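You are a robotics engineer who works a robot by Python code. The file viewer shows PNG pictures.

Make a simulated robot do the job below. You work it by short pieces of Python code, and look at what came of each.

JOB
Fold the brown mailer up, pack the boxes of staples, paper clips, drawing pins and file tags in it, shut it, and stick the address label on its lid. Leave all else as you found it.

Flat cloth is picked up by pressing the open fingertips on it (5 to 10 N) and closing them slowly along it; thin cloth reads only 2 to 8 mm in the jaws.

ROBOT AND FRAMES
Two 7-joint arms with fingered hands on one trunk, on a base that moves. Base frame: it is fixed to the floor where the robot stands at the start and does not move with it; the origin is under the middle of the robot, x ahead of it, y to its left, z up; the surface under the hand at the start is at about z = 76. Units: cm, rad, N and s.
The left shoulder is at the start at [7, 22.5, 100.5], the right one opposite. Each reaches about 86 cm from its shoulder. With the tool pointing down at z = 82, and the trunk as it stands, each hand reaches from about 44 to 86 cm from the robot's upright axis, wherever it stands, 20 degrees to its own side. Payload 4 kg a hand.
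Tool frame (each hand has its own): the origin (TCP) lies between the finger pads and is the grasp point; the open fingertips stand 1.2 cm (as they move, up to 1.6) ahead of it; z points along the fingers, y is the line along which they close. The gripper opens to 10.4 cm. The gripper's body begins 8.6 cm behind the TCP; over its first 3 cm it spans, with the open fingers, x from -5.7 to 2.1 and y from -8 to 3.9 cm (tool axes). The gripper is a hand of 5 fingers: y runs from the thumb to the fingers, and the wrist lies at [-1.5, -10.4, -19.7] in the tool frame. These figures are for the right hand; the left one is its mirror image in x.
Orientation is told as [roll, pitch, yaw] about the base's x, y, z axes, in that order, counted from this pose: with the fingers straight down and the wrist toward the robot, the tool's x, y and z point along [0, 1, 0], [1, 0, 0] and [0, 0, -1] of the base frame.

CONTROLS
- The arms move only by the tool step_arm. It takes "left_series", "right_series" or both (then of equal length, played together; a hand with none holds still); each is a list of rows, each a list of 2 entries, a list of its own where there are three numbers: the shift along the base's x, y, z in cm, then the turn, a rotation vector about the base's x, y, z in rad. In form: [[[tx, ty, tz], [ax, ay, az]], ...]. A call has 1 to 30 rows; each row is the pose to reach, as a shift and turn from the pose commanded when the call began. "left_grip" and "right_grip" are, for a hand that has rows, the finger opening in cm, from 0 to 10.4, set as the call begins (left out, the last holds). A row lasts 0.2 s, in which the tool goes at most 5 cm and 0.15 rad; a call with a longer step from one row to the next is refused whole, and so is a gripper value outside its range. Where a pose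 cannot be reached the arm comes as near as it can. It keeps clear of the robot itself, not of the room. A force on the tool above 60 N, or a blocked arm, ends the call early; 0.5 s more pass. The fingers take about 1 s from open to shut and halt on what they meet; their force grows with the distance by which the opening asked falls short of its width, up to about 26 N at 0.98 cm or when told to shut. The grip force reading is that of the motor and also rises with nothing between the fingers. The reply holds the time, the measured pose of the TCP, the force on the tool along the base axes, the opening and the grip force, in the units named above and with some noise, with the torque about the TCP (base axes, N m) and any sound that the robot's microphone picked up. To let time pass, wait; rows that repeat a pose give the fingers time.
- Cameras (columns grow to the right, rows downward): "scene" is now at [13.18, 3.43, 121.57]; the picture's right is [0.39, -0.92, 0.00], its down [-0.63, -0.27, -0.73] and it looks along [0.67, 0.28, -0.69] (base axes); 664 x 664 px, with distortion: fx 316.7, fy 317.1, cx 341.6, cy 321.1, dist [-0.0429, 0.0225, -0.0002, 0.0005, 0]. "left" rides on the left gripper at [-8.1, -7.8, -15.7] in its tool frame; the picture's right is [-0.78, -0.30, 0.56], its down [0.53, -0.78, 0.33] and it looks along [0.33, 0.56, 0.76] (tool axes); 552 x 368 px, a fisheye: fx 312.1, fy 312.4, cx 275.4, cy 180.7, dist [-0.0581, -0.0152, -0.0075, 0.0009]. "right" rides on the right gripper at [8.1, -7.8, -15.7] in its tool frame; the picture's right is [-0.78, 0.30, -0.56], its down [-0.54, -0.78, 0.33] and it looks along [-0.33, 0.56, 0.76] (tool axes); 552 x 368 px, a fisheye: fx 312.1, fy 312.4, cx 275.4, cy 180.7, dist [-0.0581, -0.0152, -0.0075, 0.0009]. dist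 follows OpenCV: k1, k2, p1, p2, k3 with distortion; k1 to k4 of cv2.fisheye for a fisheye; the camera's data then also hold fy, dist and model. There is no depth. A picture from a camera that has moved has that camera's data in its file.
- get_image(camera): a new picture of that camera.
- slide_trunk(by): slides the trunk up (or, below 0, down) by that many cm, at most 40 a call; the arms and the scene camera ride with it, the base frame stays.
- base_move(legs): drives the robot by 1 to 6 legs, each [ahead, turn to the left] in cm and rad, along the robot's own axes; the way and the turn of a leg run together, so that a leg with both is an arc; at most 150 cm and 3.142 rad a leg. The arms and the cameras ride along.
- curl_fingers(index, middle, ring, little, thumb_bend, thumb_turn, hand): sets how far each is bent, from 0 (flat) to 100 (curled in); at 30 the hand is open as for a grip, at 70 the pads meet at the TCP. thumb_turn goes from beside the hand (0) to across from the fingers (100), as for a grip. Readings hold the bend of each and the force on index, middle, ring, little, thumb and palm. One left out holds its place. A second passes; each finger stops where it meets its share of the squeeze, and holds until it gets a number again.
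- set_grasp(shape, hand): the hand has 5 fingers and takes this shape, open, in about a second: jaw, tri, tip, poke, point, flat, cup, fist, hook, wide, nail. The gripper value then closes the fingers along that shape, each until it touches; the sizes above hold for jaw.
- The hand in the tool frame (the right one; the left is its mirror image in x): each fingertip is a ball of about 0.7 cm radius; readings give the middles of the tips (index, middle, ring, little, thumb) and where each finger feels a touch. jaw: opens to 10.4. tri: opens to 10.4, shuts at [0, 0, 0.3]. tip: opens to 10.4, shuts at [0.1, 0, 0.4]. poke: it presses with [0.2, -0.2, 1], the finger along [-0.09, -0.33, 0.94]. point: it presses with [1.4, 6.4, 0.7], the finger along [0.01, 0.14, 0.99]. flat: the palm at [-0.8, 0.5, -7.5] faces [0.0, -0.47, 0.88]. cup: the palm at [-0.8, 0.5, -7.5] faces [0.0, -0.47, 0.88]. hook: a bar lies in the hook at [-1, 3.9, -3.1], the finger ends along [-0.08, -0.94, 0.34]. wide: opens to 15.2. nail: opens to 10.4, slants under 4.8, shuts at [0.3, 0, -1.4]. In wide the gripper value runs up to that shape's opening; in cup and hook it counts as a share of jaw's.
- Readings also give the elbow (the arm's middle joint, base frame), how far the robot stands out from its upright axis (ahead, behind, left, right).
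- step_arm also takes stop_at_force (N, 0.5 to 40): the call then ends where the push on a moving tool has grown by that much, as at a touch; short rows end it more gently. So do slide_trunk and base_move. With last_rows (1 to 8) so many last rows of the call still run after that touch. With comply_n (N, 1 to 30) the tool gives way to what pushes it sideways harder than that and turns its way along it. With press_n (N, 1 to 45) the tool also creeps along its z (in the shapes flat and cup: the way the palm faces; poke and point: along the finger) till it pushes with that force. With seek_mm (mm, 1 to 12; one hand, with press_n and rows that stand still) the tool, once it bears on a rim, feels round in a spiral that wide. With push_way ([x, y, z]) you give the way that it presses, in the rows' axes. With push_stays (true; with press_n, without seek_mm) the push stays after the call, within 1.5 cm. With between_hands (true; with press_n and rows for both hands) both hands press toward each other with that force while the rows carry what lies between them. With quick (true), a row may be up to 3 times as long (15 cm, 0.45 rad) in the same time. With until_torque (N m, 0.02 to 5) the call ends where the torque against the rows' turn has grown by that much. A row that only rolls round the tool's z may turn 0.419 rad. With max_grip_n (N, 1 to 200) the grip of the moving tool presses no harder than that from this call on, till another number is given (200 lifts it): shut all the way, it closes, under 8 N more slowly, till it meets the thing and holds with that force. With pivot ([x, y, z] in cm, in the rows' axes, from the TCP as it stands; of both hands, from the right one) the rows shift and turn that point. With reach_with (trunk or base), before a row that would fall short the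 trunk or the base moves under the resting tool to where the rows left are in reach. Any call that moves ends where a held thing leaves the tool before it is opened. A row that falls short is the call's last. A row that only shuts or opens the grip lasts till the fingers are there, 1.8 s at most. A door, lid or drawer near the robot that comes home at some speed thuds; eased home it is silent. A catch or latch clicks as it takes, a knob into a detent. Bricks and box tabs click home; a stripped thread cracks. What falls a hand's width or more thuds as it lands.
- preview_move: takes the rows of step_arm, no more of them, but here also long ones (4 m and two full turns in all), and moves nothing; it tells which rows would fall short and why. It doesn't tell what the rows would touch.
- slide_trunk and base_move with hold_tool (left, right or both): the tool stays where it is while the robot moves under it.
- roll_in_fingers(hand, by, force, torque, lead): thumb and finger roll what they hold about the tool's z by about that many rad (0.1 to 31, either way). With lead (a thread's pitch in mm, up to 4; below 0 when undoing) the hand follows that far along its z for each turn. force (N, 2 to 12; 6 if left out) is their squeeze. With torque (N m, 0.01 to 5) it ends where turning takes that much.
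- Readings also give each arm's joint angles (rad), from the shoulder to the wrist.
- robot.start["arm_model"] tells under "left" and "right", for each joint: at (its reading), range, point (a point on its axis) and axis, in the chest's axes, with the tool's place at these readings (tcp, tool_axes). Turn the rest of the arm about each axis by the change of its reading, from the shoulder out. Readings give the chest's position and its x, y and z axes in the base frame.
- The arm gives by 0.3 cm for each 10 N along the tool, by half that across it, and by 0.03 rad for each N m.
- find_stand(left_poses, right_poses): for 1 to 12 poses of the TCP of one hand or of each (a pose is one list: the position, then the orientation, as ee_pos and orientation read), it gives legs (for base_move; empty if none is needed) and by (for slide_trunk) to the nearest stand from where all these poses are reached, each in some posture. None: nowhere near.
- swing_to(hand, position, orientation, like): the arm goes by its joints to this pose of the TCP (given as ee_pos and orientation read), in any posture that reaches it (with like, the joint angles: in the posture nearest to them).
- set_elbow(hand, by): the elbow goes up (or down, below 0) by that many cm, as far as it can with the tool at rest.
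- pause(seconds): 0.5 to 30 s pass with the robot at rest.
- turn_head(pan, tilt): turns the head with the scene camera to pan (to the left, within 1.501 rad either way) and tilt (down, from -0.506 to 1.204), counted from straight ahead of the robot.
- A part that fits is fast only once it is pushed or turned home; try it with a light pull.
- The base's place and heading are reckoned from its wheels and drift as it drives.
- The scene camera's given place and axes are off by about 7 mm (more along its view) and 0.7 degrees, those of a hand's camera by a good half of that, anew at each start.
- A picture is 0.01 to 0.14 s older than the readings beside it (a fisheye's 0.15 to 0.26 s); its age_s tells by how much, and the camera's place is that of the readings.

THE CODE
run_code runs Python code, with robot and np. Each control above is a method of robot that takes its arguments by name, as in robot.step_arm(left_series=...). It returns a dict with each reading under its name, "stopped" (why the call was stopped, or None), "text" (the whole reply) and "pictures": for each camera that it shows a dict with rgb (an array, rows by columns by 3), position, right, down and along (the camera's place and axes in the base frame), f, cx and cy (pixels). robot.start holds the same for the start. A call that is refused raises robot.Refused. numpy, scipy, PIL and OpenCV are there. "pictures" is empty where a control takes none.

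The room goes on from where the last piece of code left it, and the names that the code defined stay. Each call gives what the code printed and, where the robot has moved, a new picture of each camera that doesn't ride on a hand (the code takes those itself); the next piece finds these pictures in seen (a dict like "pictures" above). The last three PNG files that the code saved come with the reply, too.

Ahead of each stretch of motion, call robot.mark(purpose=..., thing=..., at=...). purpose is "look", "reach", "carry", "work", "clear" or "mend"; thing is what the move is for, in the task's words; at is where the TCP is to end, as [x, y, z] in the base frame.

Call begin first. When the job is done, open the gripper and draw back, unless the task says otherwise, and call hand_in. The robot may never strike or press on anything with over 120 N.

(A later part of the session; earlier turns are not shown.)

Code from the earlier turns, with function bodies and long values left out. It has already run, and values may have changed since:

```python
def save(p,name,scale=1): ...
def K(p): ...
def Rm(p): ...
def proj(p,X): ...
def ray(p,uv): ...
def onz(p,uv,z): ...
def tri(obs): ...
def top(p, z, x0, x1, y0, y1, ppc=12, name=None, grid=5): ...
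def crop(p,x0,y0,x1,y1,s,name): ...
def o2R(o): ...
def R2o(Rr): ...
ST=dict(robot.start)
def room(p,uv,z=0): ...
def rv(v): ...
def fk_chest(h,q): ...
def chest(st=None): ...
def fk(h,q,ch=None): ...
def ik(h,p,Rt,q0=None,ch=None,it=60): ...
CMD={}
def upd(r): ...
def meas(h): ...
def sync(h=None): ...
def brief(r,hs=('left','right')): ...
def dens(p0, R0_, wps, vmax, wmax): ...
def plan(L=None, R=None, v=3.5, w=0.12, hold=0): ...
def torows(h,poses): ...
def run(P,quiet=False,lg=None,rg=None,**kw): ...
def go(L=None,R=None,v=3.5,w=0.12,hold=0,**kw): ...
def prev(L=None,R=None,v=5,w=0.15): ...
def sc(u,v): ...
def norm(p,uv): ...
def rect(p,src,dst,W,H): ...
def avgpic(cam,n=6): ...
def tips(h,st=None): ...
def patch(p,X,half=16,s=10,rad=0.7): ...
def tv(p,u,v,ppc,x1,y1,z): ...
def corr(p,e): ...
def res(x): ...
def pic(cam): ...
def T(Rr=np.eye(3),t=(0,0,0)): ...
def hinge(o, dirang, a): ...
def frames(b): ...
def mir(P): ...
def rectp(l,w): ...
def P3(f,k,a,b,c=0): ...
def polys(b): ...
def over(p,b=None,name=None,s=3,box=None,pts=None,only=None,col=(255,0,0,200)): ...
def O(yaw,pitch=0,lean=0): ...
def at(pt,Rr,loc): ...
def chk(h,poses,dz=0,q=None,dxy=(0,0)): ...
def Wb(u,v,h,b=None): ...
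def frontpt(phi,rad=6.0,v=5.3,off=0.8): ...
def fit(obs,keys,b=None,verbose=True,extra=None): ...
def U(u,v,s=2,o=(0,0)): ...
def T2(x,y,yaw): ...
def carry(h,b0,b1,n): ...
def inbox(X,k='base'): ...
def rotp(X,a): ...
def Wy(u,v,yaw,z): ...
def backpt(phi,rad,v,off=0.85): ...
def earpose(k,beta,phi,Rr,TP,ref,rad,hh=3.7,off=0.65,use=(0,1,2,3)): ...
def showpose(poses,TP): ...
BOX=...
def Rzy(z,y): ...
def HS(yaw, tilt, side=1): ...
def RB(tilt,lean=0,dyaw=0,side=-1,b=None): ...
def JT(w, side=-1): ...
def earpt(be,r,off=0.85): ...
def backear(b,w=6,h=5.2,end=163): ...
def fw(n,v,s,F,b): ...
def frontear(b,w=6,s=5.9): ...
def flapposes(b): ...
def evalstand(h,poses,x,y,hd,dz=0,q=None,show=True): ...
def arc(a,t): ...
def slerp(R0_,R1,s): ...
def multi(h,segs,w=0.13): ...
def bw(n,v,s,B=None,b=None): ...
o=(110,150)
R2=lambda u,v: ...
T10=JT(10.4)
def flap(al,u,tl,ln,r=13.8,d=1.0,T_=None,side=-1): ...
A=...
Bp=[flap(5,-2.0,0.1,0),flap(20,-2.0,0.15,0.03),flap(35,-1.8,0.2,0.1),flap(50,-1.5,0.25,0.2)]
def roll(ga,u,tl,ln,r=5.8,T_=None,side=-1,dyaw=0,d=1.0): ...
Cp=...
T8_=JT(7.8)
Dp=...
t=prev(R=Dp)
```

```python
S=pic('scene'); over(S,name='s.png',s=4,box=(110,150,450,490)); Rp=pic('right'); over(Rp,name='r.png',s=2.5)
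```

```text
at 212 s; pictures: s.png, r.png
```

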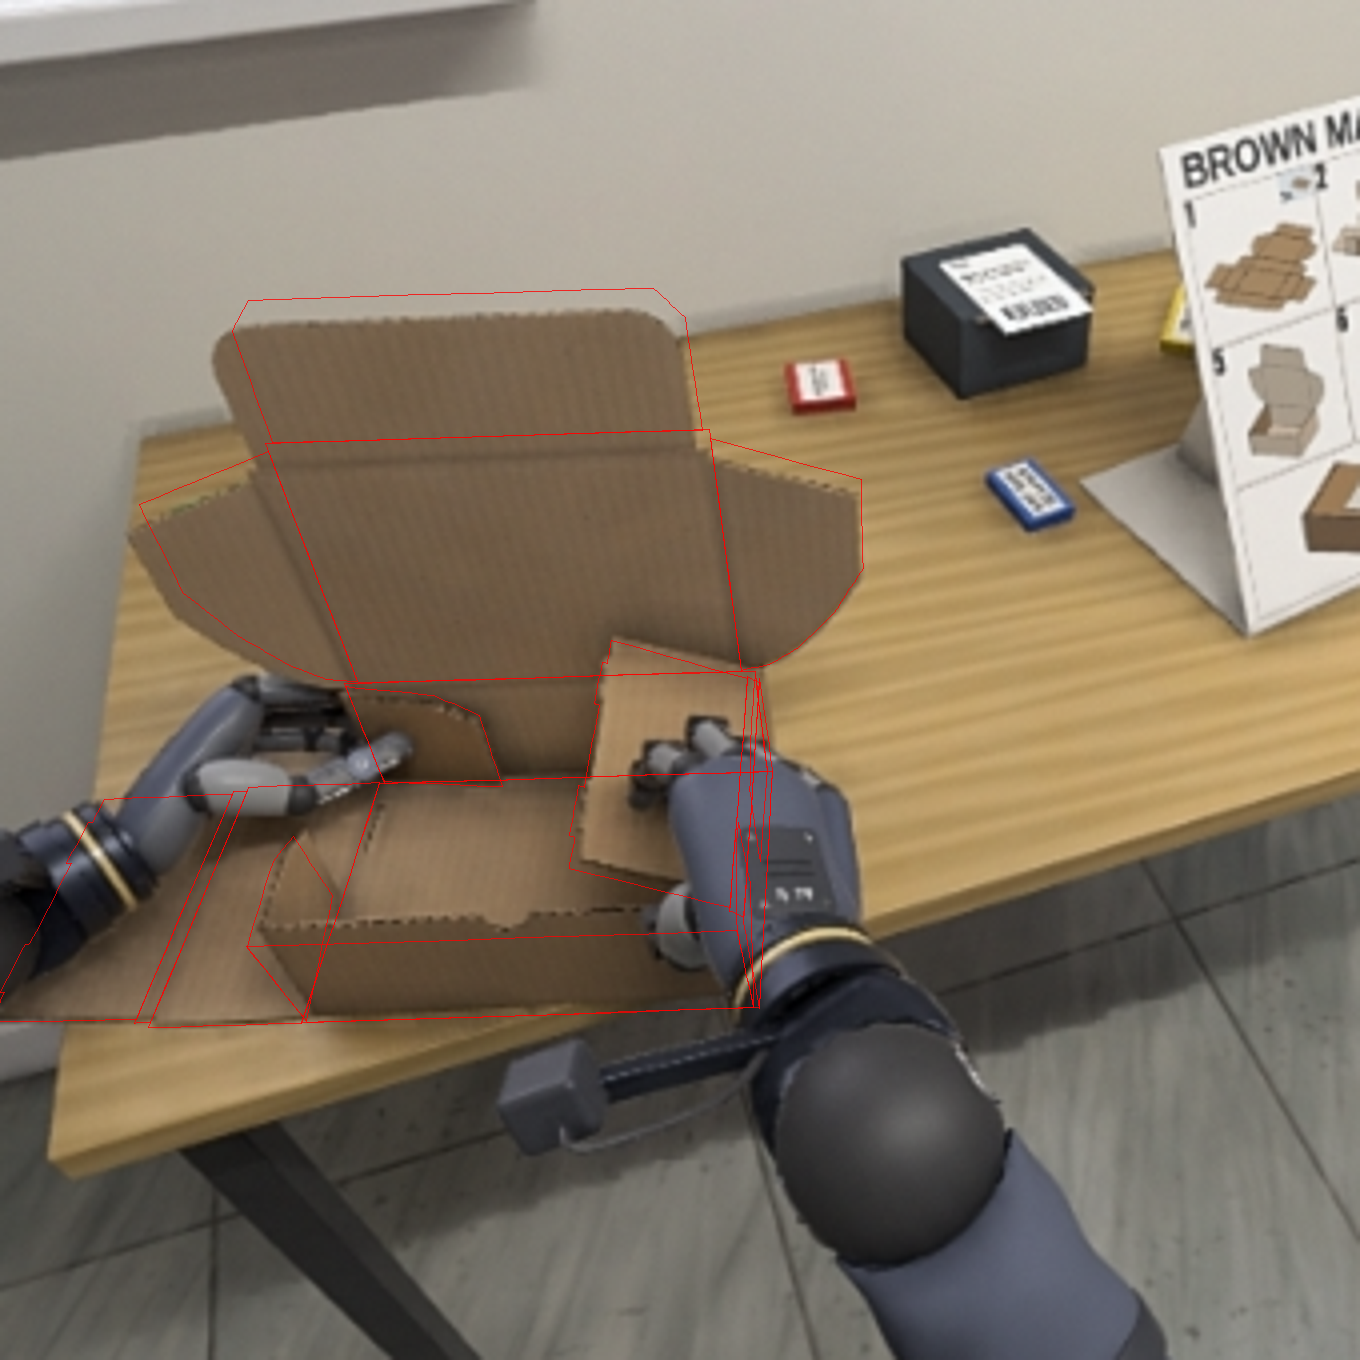

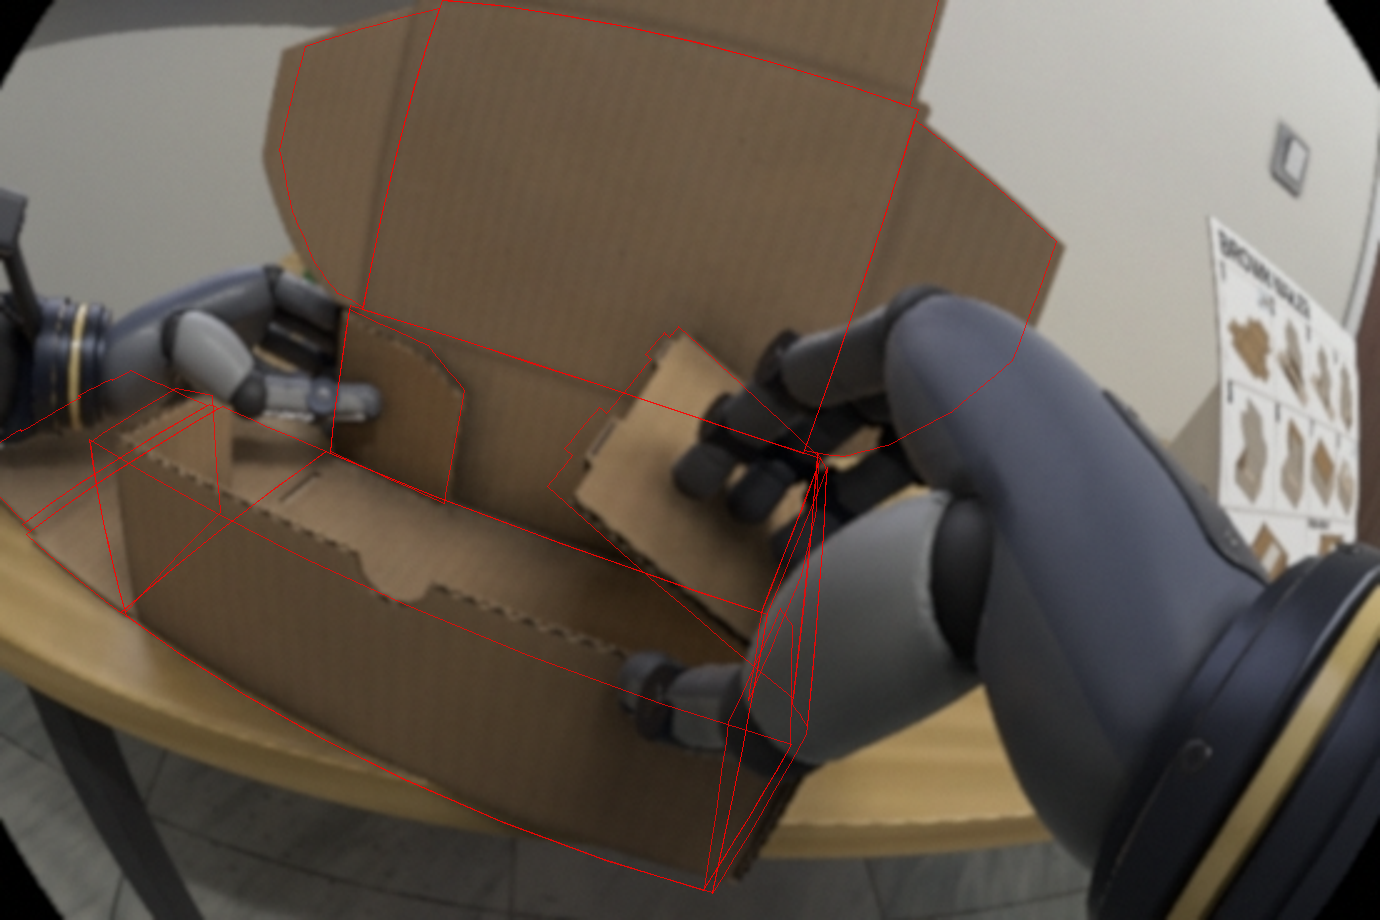

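```python
print(ST['right_bend'])
r=upd(robot.curl_fingers(index=47,middle=47,ring=47,little=47,thumb_bend=45,hand='right')); brief(r,['right']); print(inbox(tips('right')),r['right_bend'])
TC=np.array(r['right_fingertips']); print(TC)
BOX.update(x=47.45,y=38.5,yaw=-0.29,B=88,F=89)
Dp=[roll(80,-1.85,1.38,0.53,5.9,TC),roll(100,-1.8,1.65,0.48,6.0,TC)]
showpose(Dp,TC); t=prev(R=Dp)
if 'short' not in t:
    r=go(R=Dp,v=0.7,w=0.07); brief(r,['left']); print(inbox(tips('right')))
    BOX.update(R=90,R1=80,R2=22)
    S=pic('scene'); over(S,name='s.png',s=4,box=(110,150,450,490)); Rp=pic('right'); over(Rp,name='r.png',s=2.5);  Lp=pic('left'); over(Lp,name='l.png',s=2.5)
```

```text
[53.0, 51.0, 56.0, 56.0, 55.0, 100.0]
t=213.5 stopped=None
 r p=[40.07, 32.87, 85.56] o=[0.489, -0.556, -0.3] F=[-1.0, -1.0, 1.4] T=[-0.03, -0.08, -0.04] w=5.04 ff=[0.1, 2.2, 0.0, 0.0, 0.9, 0.0] q=[-0.0, -0.1, -0.67, 2.06, -0.45, -0.88, 0.75]
[[ -2.41  -7.06  11.1 ]
 [ -1.7   -8.51  10.45]
 [ -1.28  -9.95  10.21]
 [ -1.63 -11.85  10.56]
 [ -7.75  -7.5    7.39]] [50.0, 48.0, 47.0, 48.0, 50.0, 100.0]
[[ 0.47  3.33  0.27]
 [-1.25  3.6   0.41]
 [-2.72  3.83  0.11]
 [-4.17  3.73 -1.2 ]
 [-0.11 -3.16  0.35]]
[[-1.8, -5.9, 9.8], [-1.4, -7.5, 9.6], [-1.2, -9.0, 9.7], [-1.8, -10.7, 10.5], [-7.4, -6.4, 6.4]]
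[[-1.8, -5.4, 7.7], [-1.6, -7.1, 7.9], [-1.6, -8.6, 8.3], [-2.3, -9.9, 9.6], [-7.5, -6.0, 4.7]]
every row is in reach
right fingertips at the last pose, as now bent (base frame): [[44.2, 34.1, 83.9], [43.7, 32.3, 84.0], [43.4, 30.9, 84.6], [42.5, 29.7, 85.9], [38.3, 35.1, 80.9]]
t=217.1 stopped=None
 r p=[41.17, 34.49, 82.94] o=[-0.085, -0.486, -0.29] F=[2.3, 0.3, 3.9] T=[-0.14, -0.15, 0.06] w=6.19 ff=[0.0, 4.5, 0.0, 0.1, 0.0, 0.1] q=[0.7, -0.04, -1.33, 1.74, -0.47, -1.78, 1.23]
 ! right joints allow a turn about the tool's z of: [0.349, -3.84]
t=217.1 stopped=None
 l p=[56.58, 45.19, 79.37] o=[-1.156, -0.39, -0.241] F=[3.5, 0.7, 16.0] T=[-0.1, -0.15, 0.0] w=1.08 ff=[13.0, 10.5, 0.0, 0.1, 21.8, 0.0] q=[0.54, 0.75, -0.72, 1.09, -0.39, 0.73, 2.22]
 ! right joints allow a turn about the tool's z of: [0.349, -3.84]
[[-1.6  -5.15  8.13]
 [-1.47 -7.04  8.25]
 [-1.54 -8.36  8.64]
 [-2.19 -9.72 10.01]
 [-8.35 -5.72  4.61]]
at 217 s; pictures: scene, s.png, r.png, l.png
```

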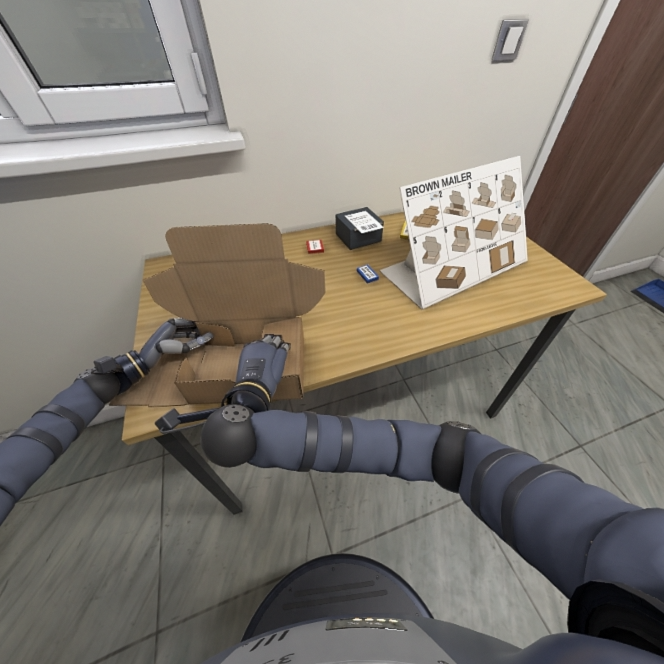

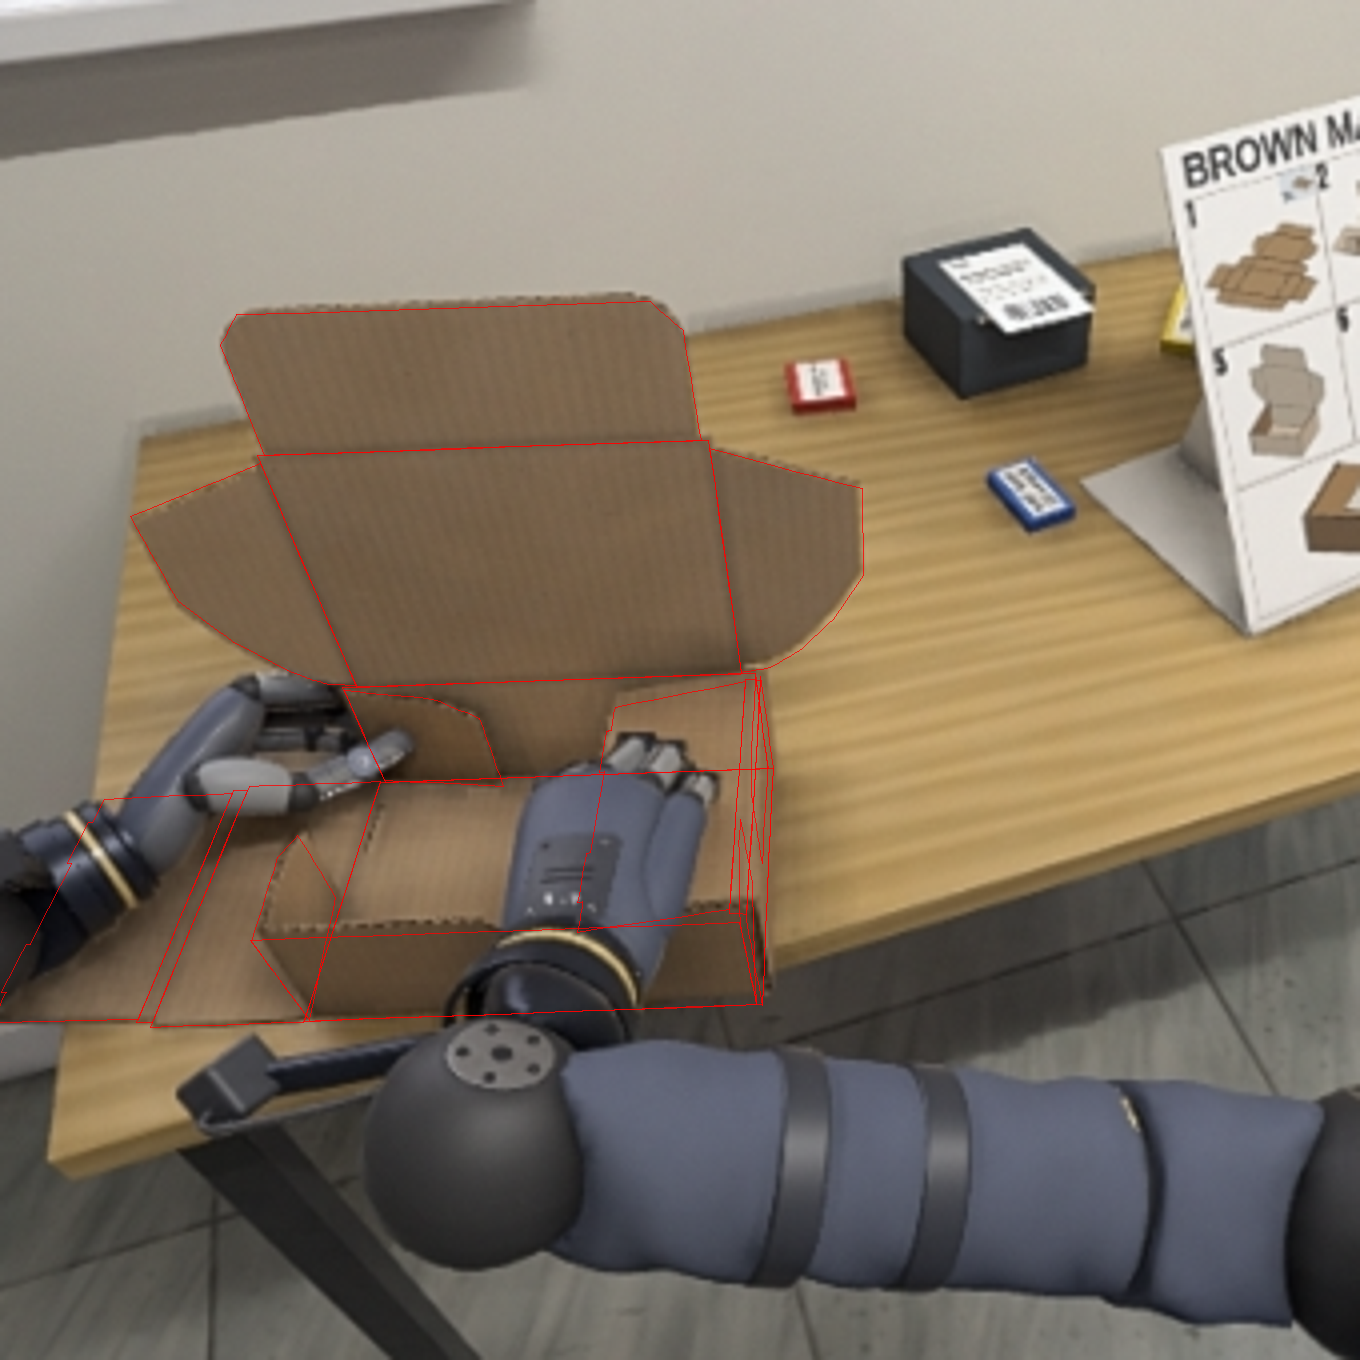

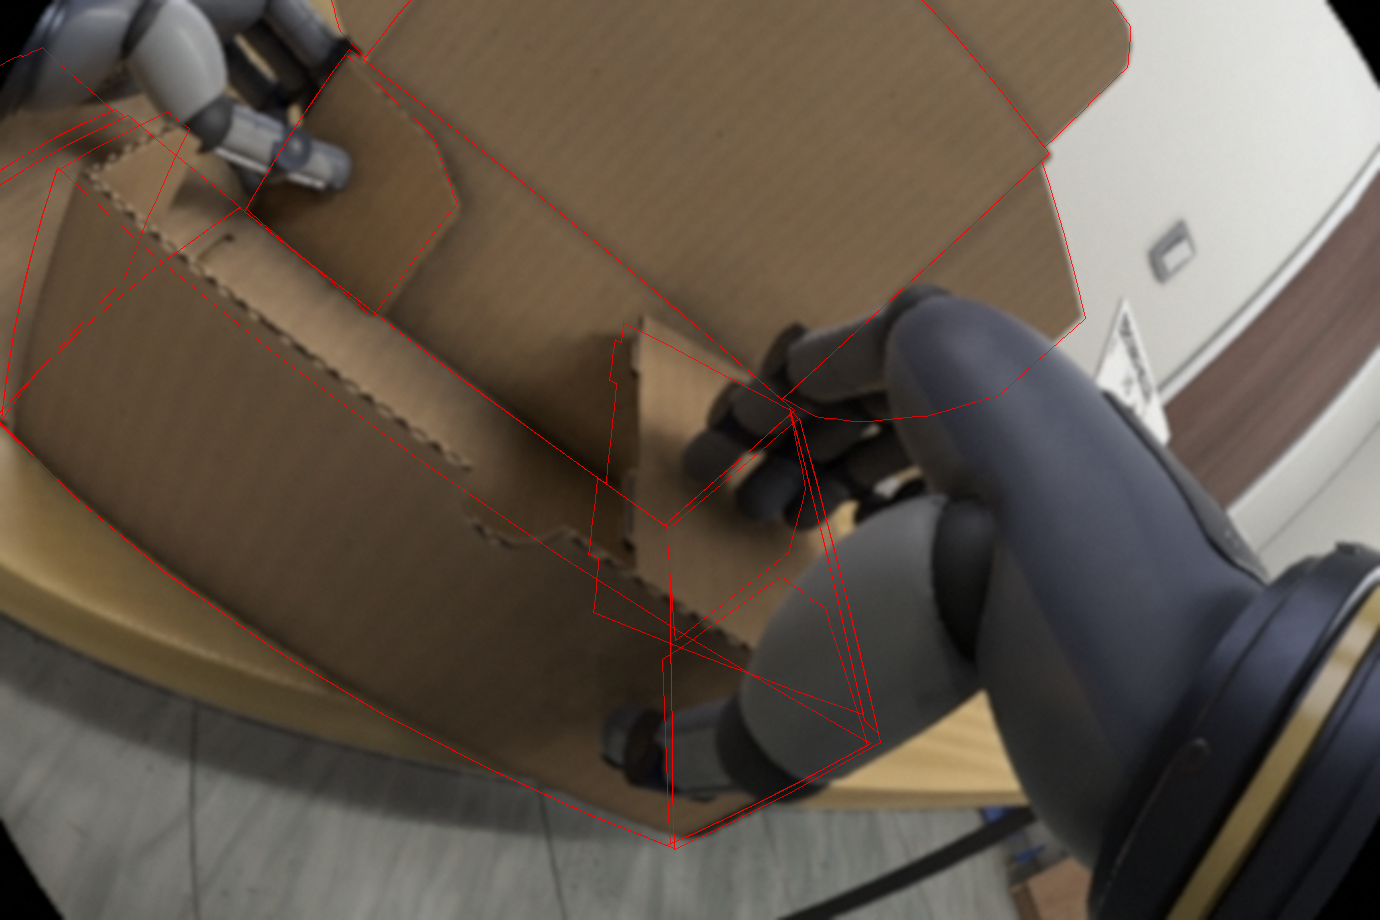

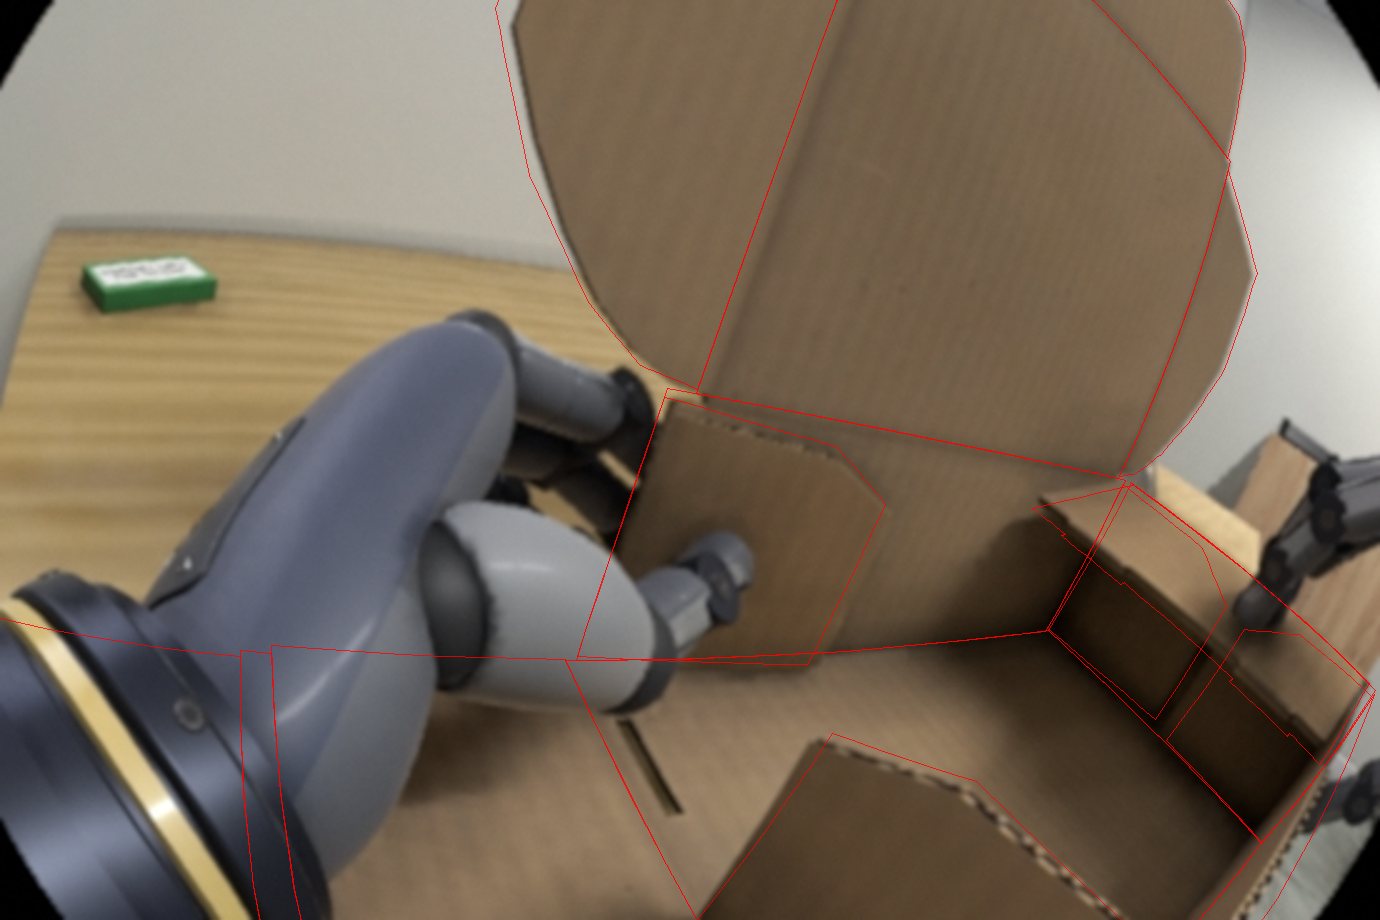

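```python
obs=[(S,'sLB',U(376,826,4,o)),(S,'ll',U(261,452,4,o)),(S,'lr',U(709,438,4,o)),(S,'Ftl',U(259,931,4,o)),(S,'Ftr',U(755,903,4,o)),(S,'fr',U(769,994,4,o)),(S,'fl',U(314,1016,4,o)),(S,'irb',U(616,692,4,o)),(S,('L',7.7,7.8),U(150,1023,4,o))]
obs+=[(Lp,'sLB',R2(652,766)),(Lp,'br',R2(1050,630)),(Lp,'irb',R2(1040,498)),(Rp,'irb',R2(645,318)),(Rp,'Ftl',R2(85,172)),(Rp,'nl',R2(470,466)),(Rp,'nr',R2(568,532))]
b=fit(obs,['x','y','yaw','B','F','R1']); BOX.update(b); YB=BOX['yaw']
print(inbox(tips('right')))
def RV(dyaw,lean,side=-1): return rv([0,0,BOX['yaw']+dyaw])@rv([0,-lean,0])@HS(0,np.pi/2,side)
T10=np.array([[0.6,5.9,0.3],[-1.1,5.9,0.4],[-2.8,6,0],[-4.3,5.7,-1.9],[0,-6,0.2]])
Ep=[at(Wb(-1.3,-5.4,7.8),rv([0,0,0.03])@CMD['right'][1],T10[0]),at(Wb(-1.3,-5.5,7.7),RV(0.5,0.33),T10[0]),at(Wb(-1.3,-5.6,7.5),RV(1.05,0.25),T10[0]),at(Wb(-1.3,-5.6,6.9),RV(1.57,0.15),T10[0])]
showpose(Ep,T10); t=prev(R=Ep+[(Wb(-0.7,-11.1,2.6),RV(1.57,0))]); chk('right',Ep)
over(S,name='s.png',s=4,box=(110,150,450,490)); over(Rp,name='r.png',s=2.5)
```

```text
{'x': 47.352, 'y': 38.111, 'yaw': -0.277, 'B': 87.691, 'F': 94.074, 'R1': 76.741} res [1.9 0.9 1.3 1.5 1.1 1.8 1.8 2.2 2.2 0.5 0.6 0.8 3.1 0.4 1.7 3.1]
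[[-1.68 -4.73  8.13]
 [-1.58 -6.62  8.25]
 [-1.66 -7.94  8.64]
 [-2.32 -9.29 10.01]
 [-8.43 -5.21  4.61]]
[[-1.3, -5.4, 7.9], [-1.3, -7.1, 7.9], [-1.4, -8.8, 8.4], [-2.6, -10.1, 10.1], [-11.9, -6.2, 2.5]]
[[-1.3, -5.5, 7.8], [-0.5, -7.0, 7.7], [0.3, -8.5, 8.1], [0.3, -10.2, 9.8], [-10.9, -11.4, 4.0]]
[[-1.3, -5.6, 7.6], [0.2, -6.4, 7.5], [1.7, -7.3, 7.9], [2.6, -8.7, 9.7], [-6.5, -15.9, 4.8]]
[[-1.3, -5.6, 7.0], [0.4, -5.6, 6.9], [2.1, -5.6, 7.3], [3.6, -6.1, 9.2], [-0.7, -17.4, 5.3]]
every row is in reach
right fingertips at the last pose, as now bent (base frame): [[44.0, 31.4, 78.5], [45.6, 30.3, 78.7], [47.2, 30.7, 78.9], [48.7, 30.3, 80.2], [42.6, 23.8, 78.6]]
r [39.3 34.1 81.7] err 0.0 0.00 q [ 0.33 -0.11 -1.08  1.8  -0.78 -1.54  0.95] margin 0.29 elb [ 5. 16. 82.] wr [22. 39. 94.]
r [39.2 31.3 82.4] err 0.0 0.00 q [ 0.45  0.2  -0.92  2.03 -0.03 -1.3   0.61] margin 0.48 elb [ 6.  5. 84.] wr [24. 26. 98.]
r [40.8 28.6 82.6] err 0.0 0.00 q [ 0.76  0.46 -0.99  1.87  0.83 -0.97  0.1 ] margin 0.65 elb [10. -5. 91.] wr [31. 17. 99.]
r [43.5 27.3 82.6] err 0.0 0.00 q [ 1.    0.38 -1.07  1.45  1.51 -1.11 -0.72] margin 0.78 elb [16. -3. 96.] wr [ 41.  14. 101.]
at 217 s; pictures: scene, s.png, r.png
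```

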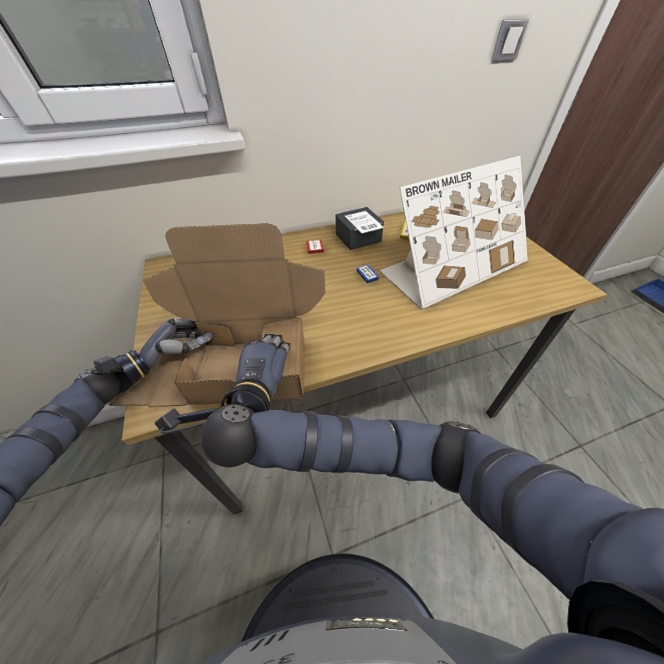

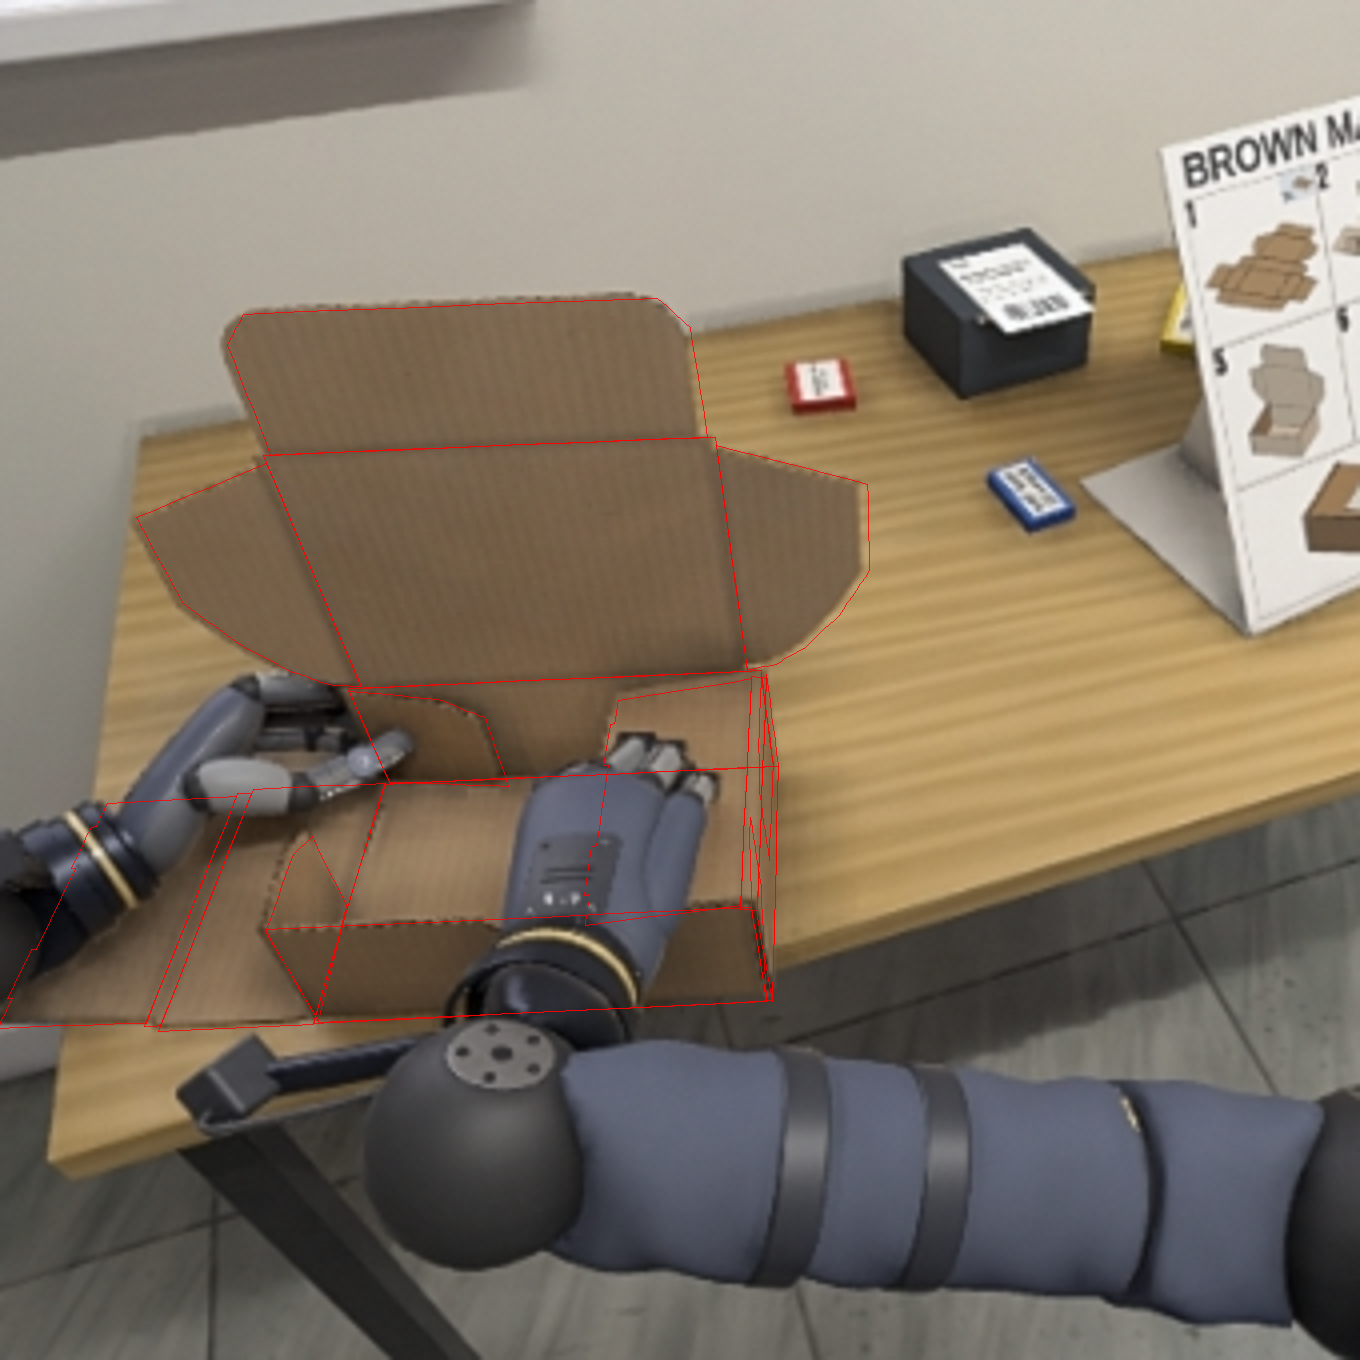

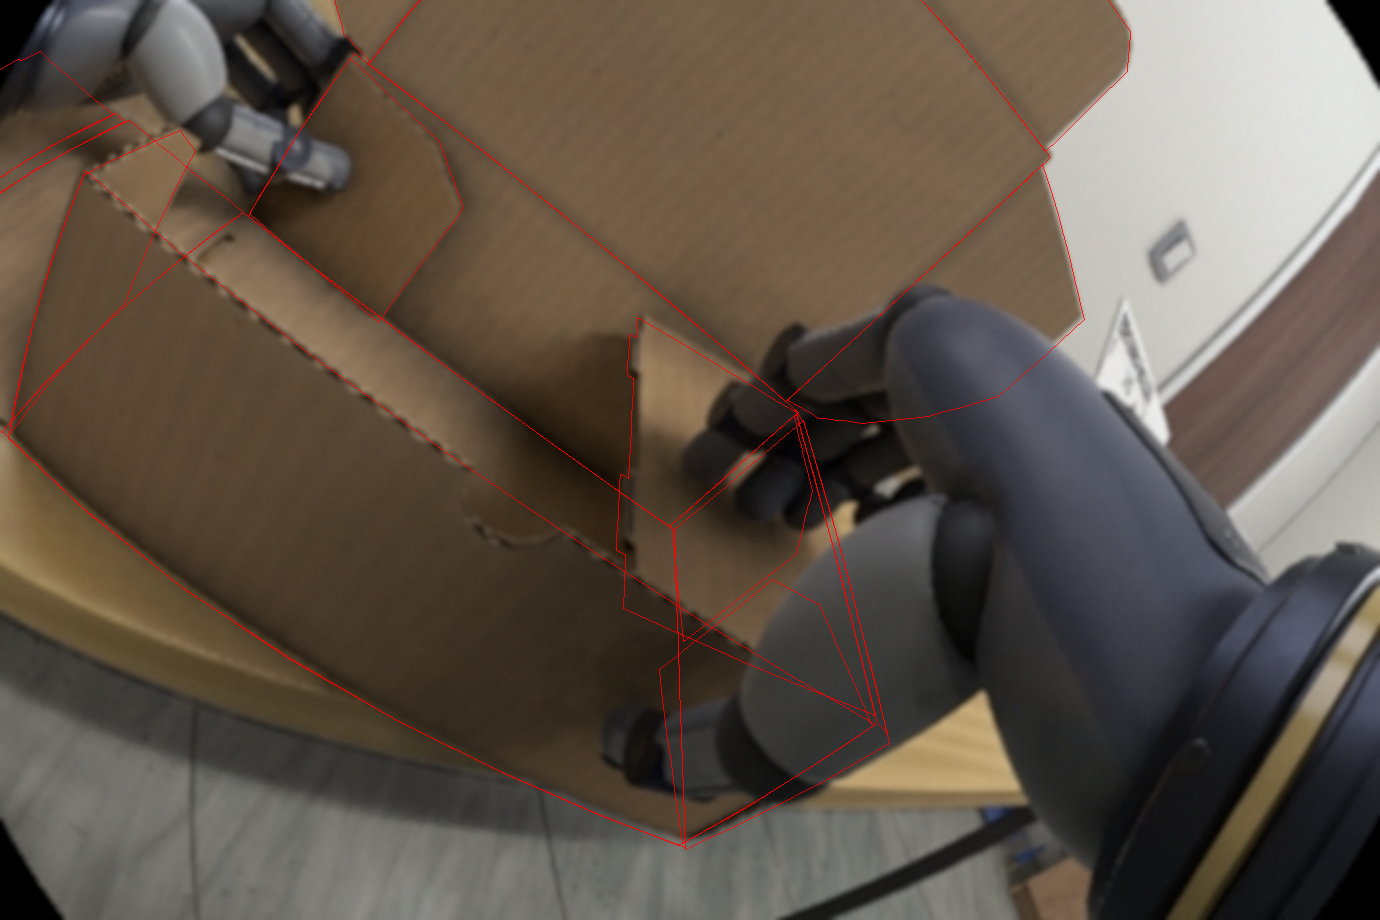

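```python
BOX.update(x=47.37,y=38.25,yaw=-0.281,F=92)
robot.mark(purpose='work',thing='right inner panel of the mailer',at=list(Wb(-0.7,-11.1,2.6).round(1)))
r=go(R=Ep,v=1.1,w=0.11,rg=10.4); brief(r,['left']); print(inbox(tips('right')))
BOX.update(R1=85,R2=27)
S=pic('scene'); over(S,name='s.png',s=4,box=(110,150,450,490)); Rp=pic('right'); over(Rp,name='r.png',s=2.5);  Lp=pic('left'); over(Lp,name='l.png',s=2.5)
```

```text
t=221.5 stopped=None
 r p=[43.56, 27.36, 82.81] o=[-0.009, -0.158, 1.288] F=[1.0, 0.1, 2.7] T=[0.17, -0.07, -0.04] w=9.9 ff=[0.2, 2.6, 0.0, 0.1, 0.1, 0.1] q=[1.18, 0.45, -1.35, 1.47, 1.7, -0.91, -0.72]
 ! right joints allow a turn about the tool's z of: [3.491, -2.269]
t=221.5 stopped=None
 l p=[56.52, 45.13, 79.37] o=[-1.16, -0.393, -0.238] F=[3.5, 1.1, 16.9] T=[-0.16, -0.22, 0.02] w=1.0 ff=[12.9, 9.1, 0.0, 0.1, 20.2, 0.0] q=[0.53, 0.74, -0.72, 1.08, -0.39, 0.74, 2.21]
 ! right joints allow a turn about the tool's z of: [3.491, -2.269]
[[ -1.19  -5.59   7.29]
 [  0.47  -5.54   7.18]
 [  2.02  -5.59   7.53]
 [  3.59  -6.52   9.27]
 [ -0.64 -17.41   5.43]]
at 222 s; pictures: scene, s.png, r.png, l.png
```

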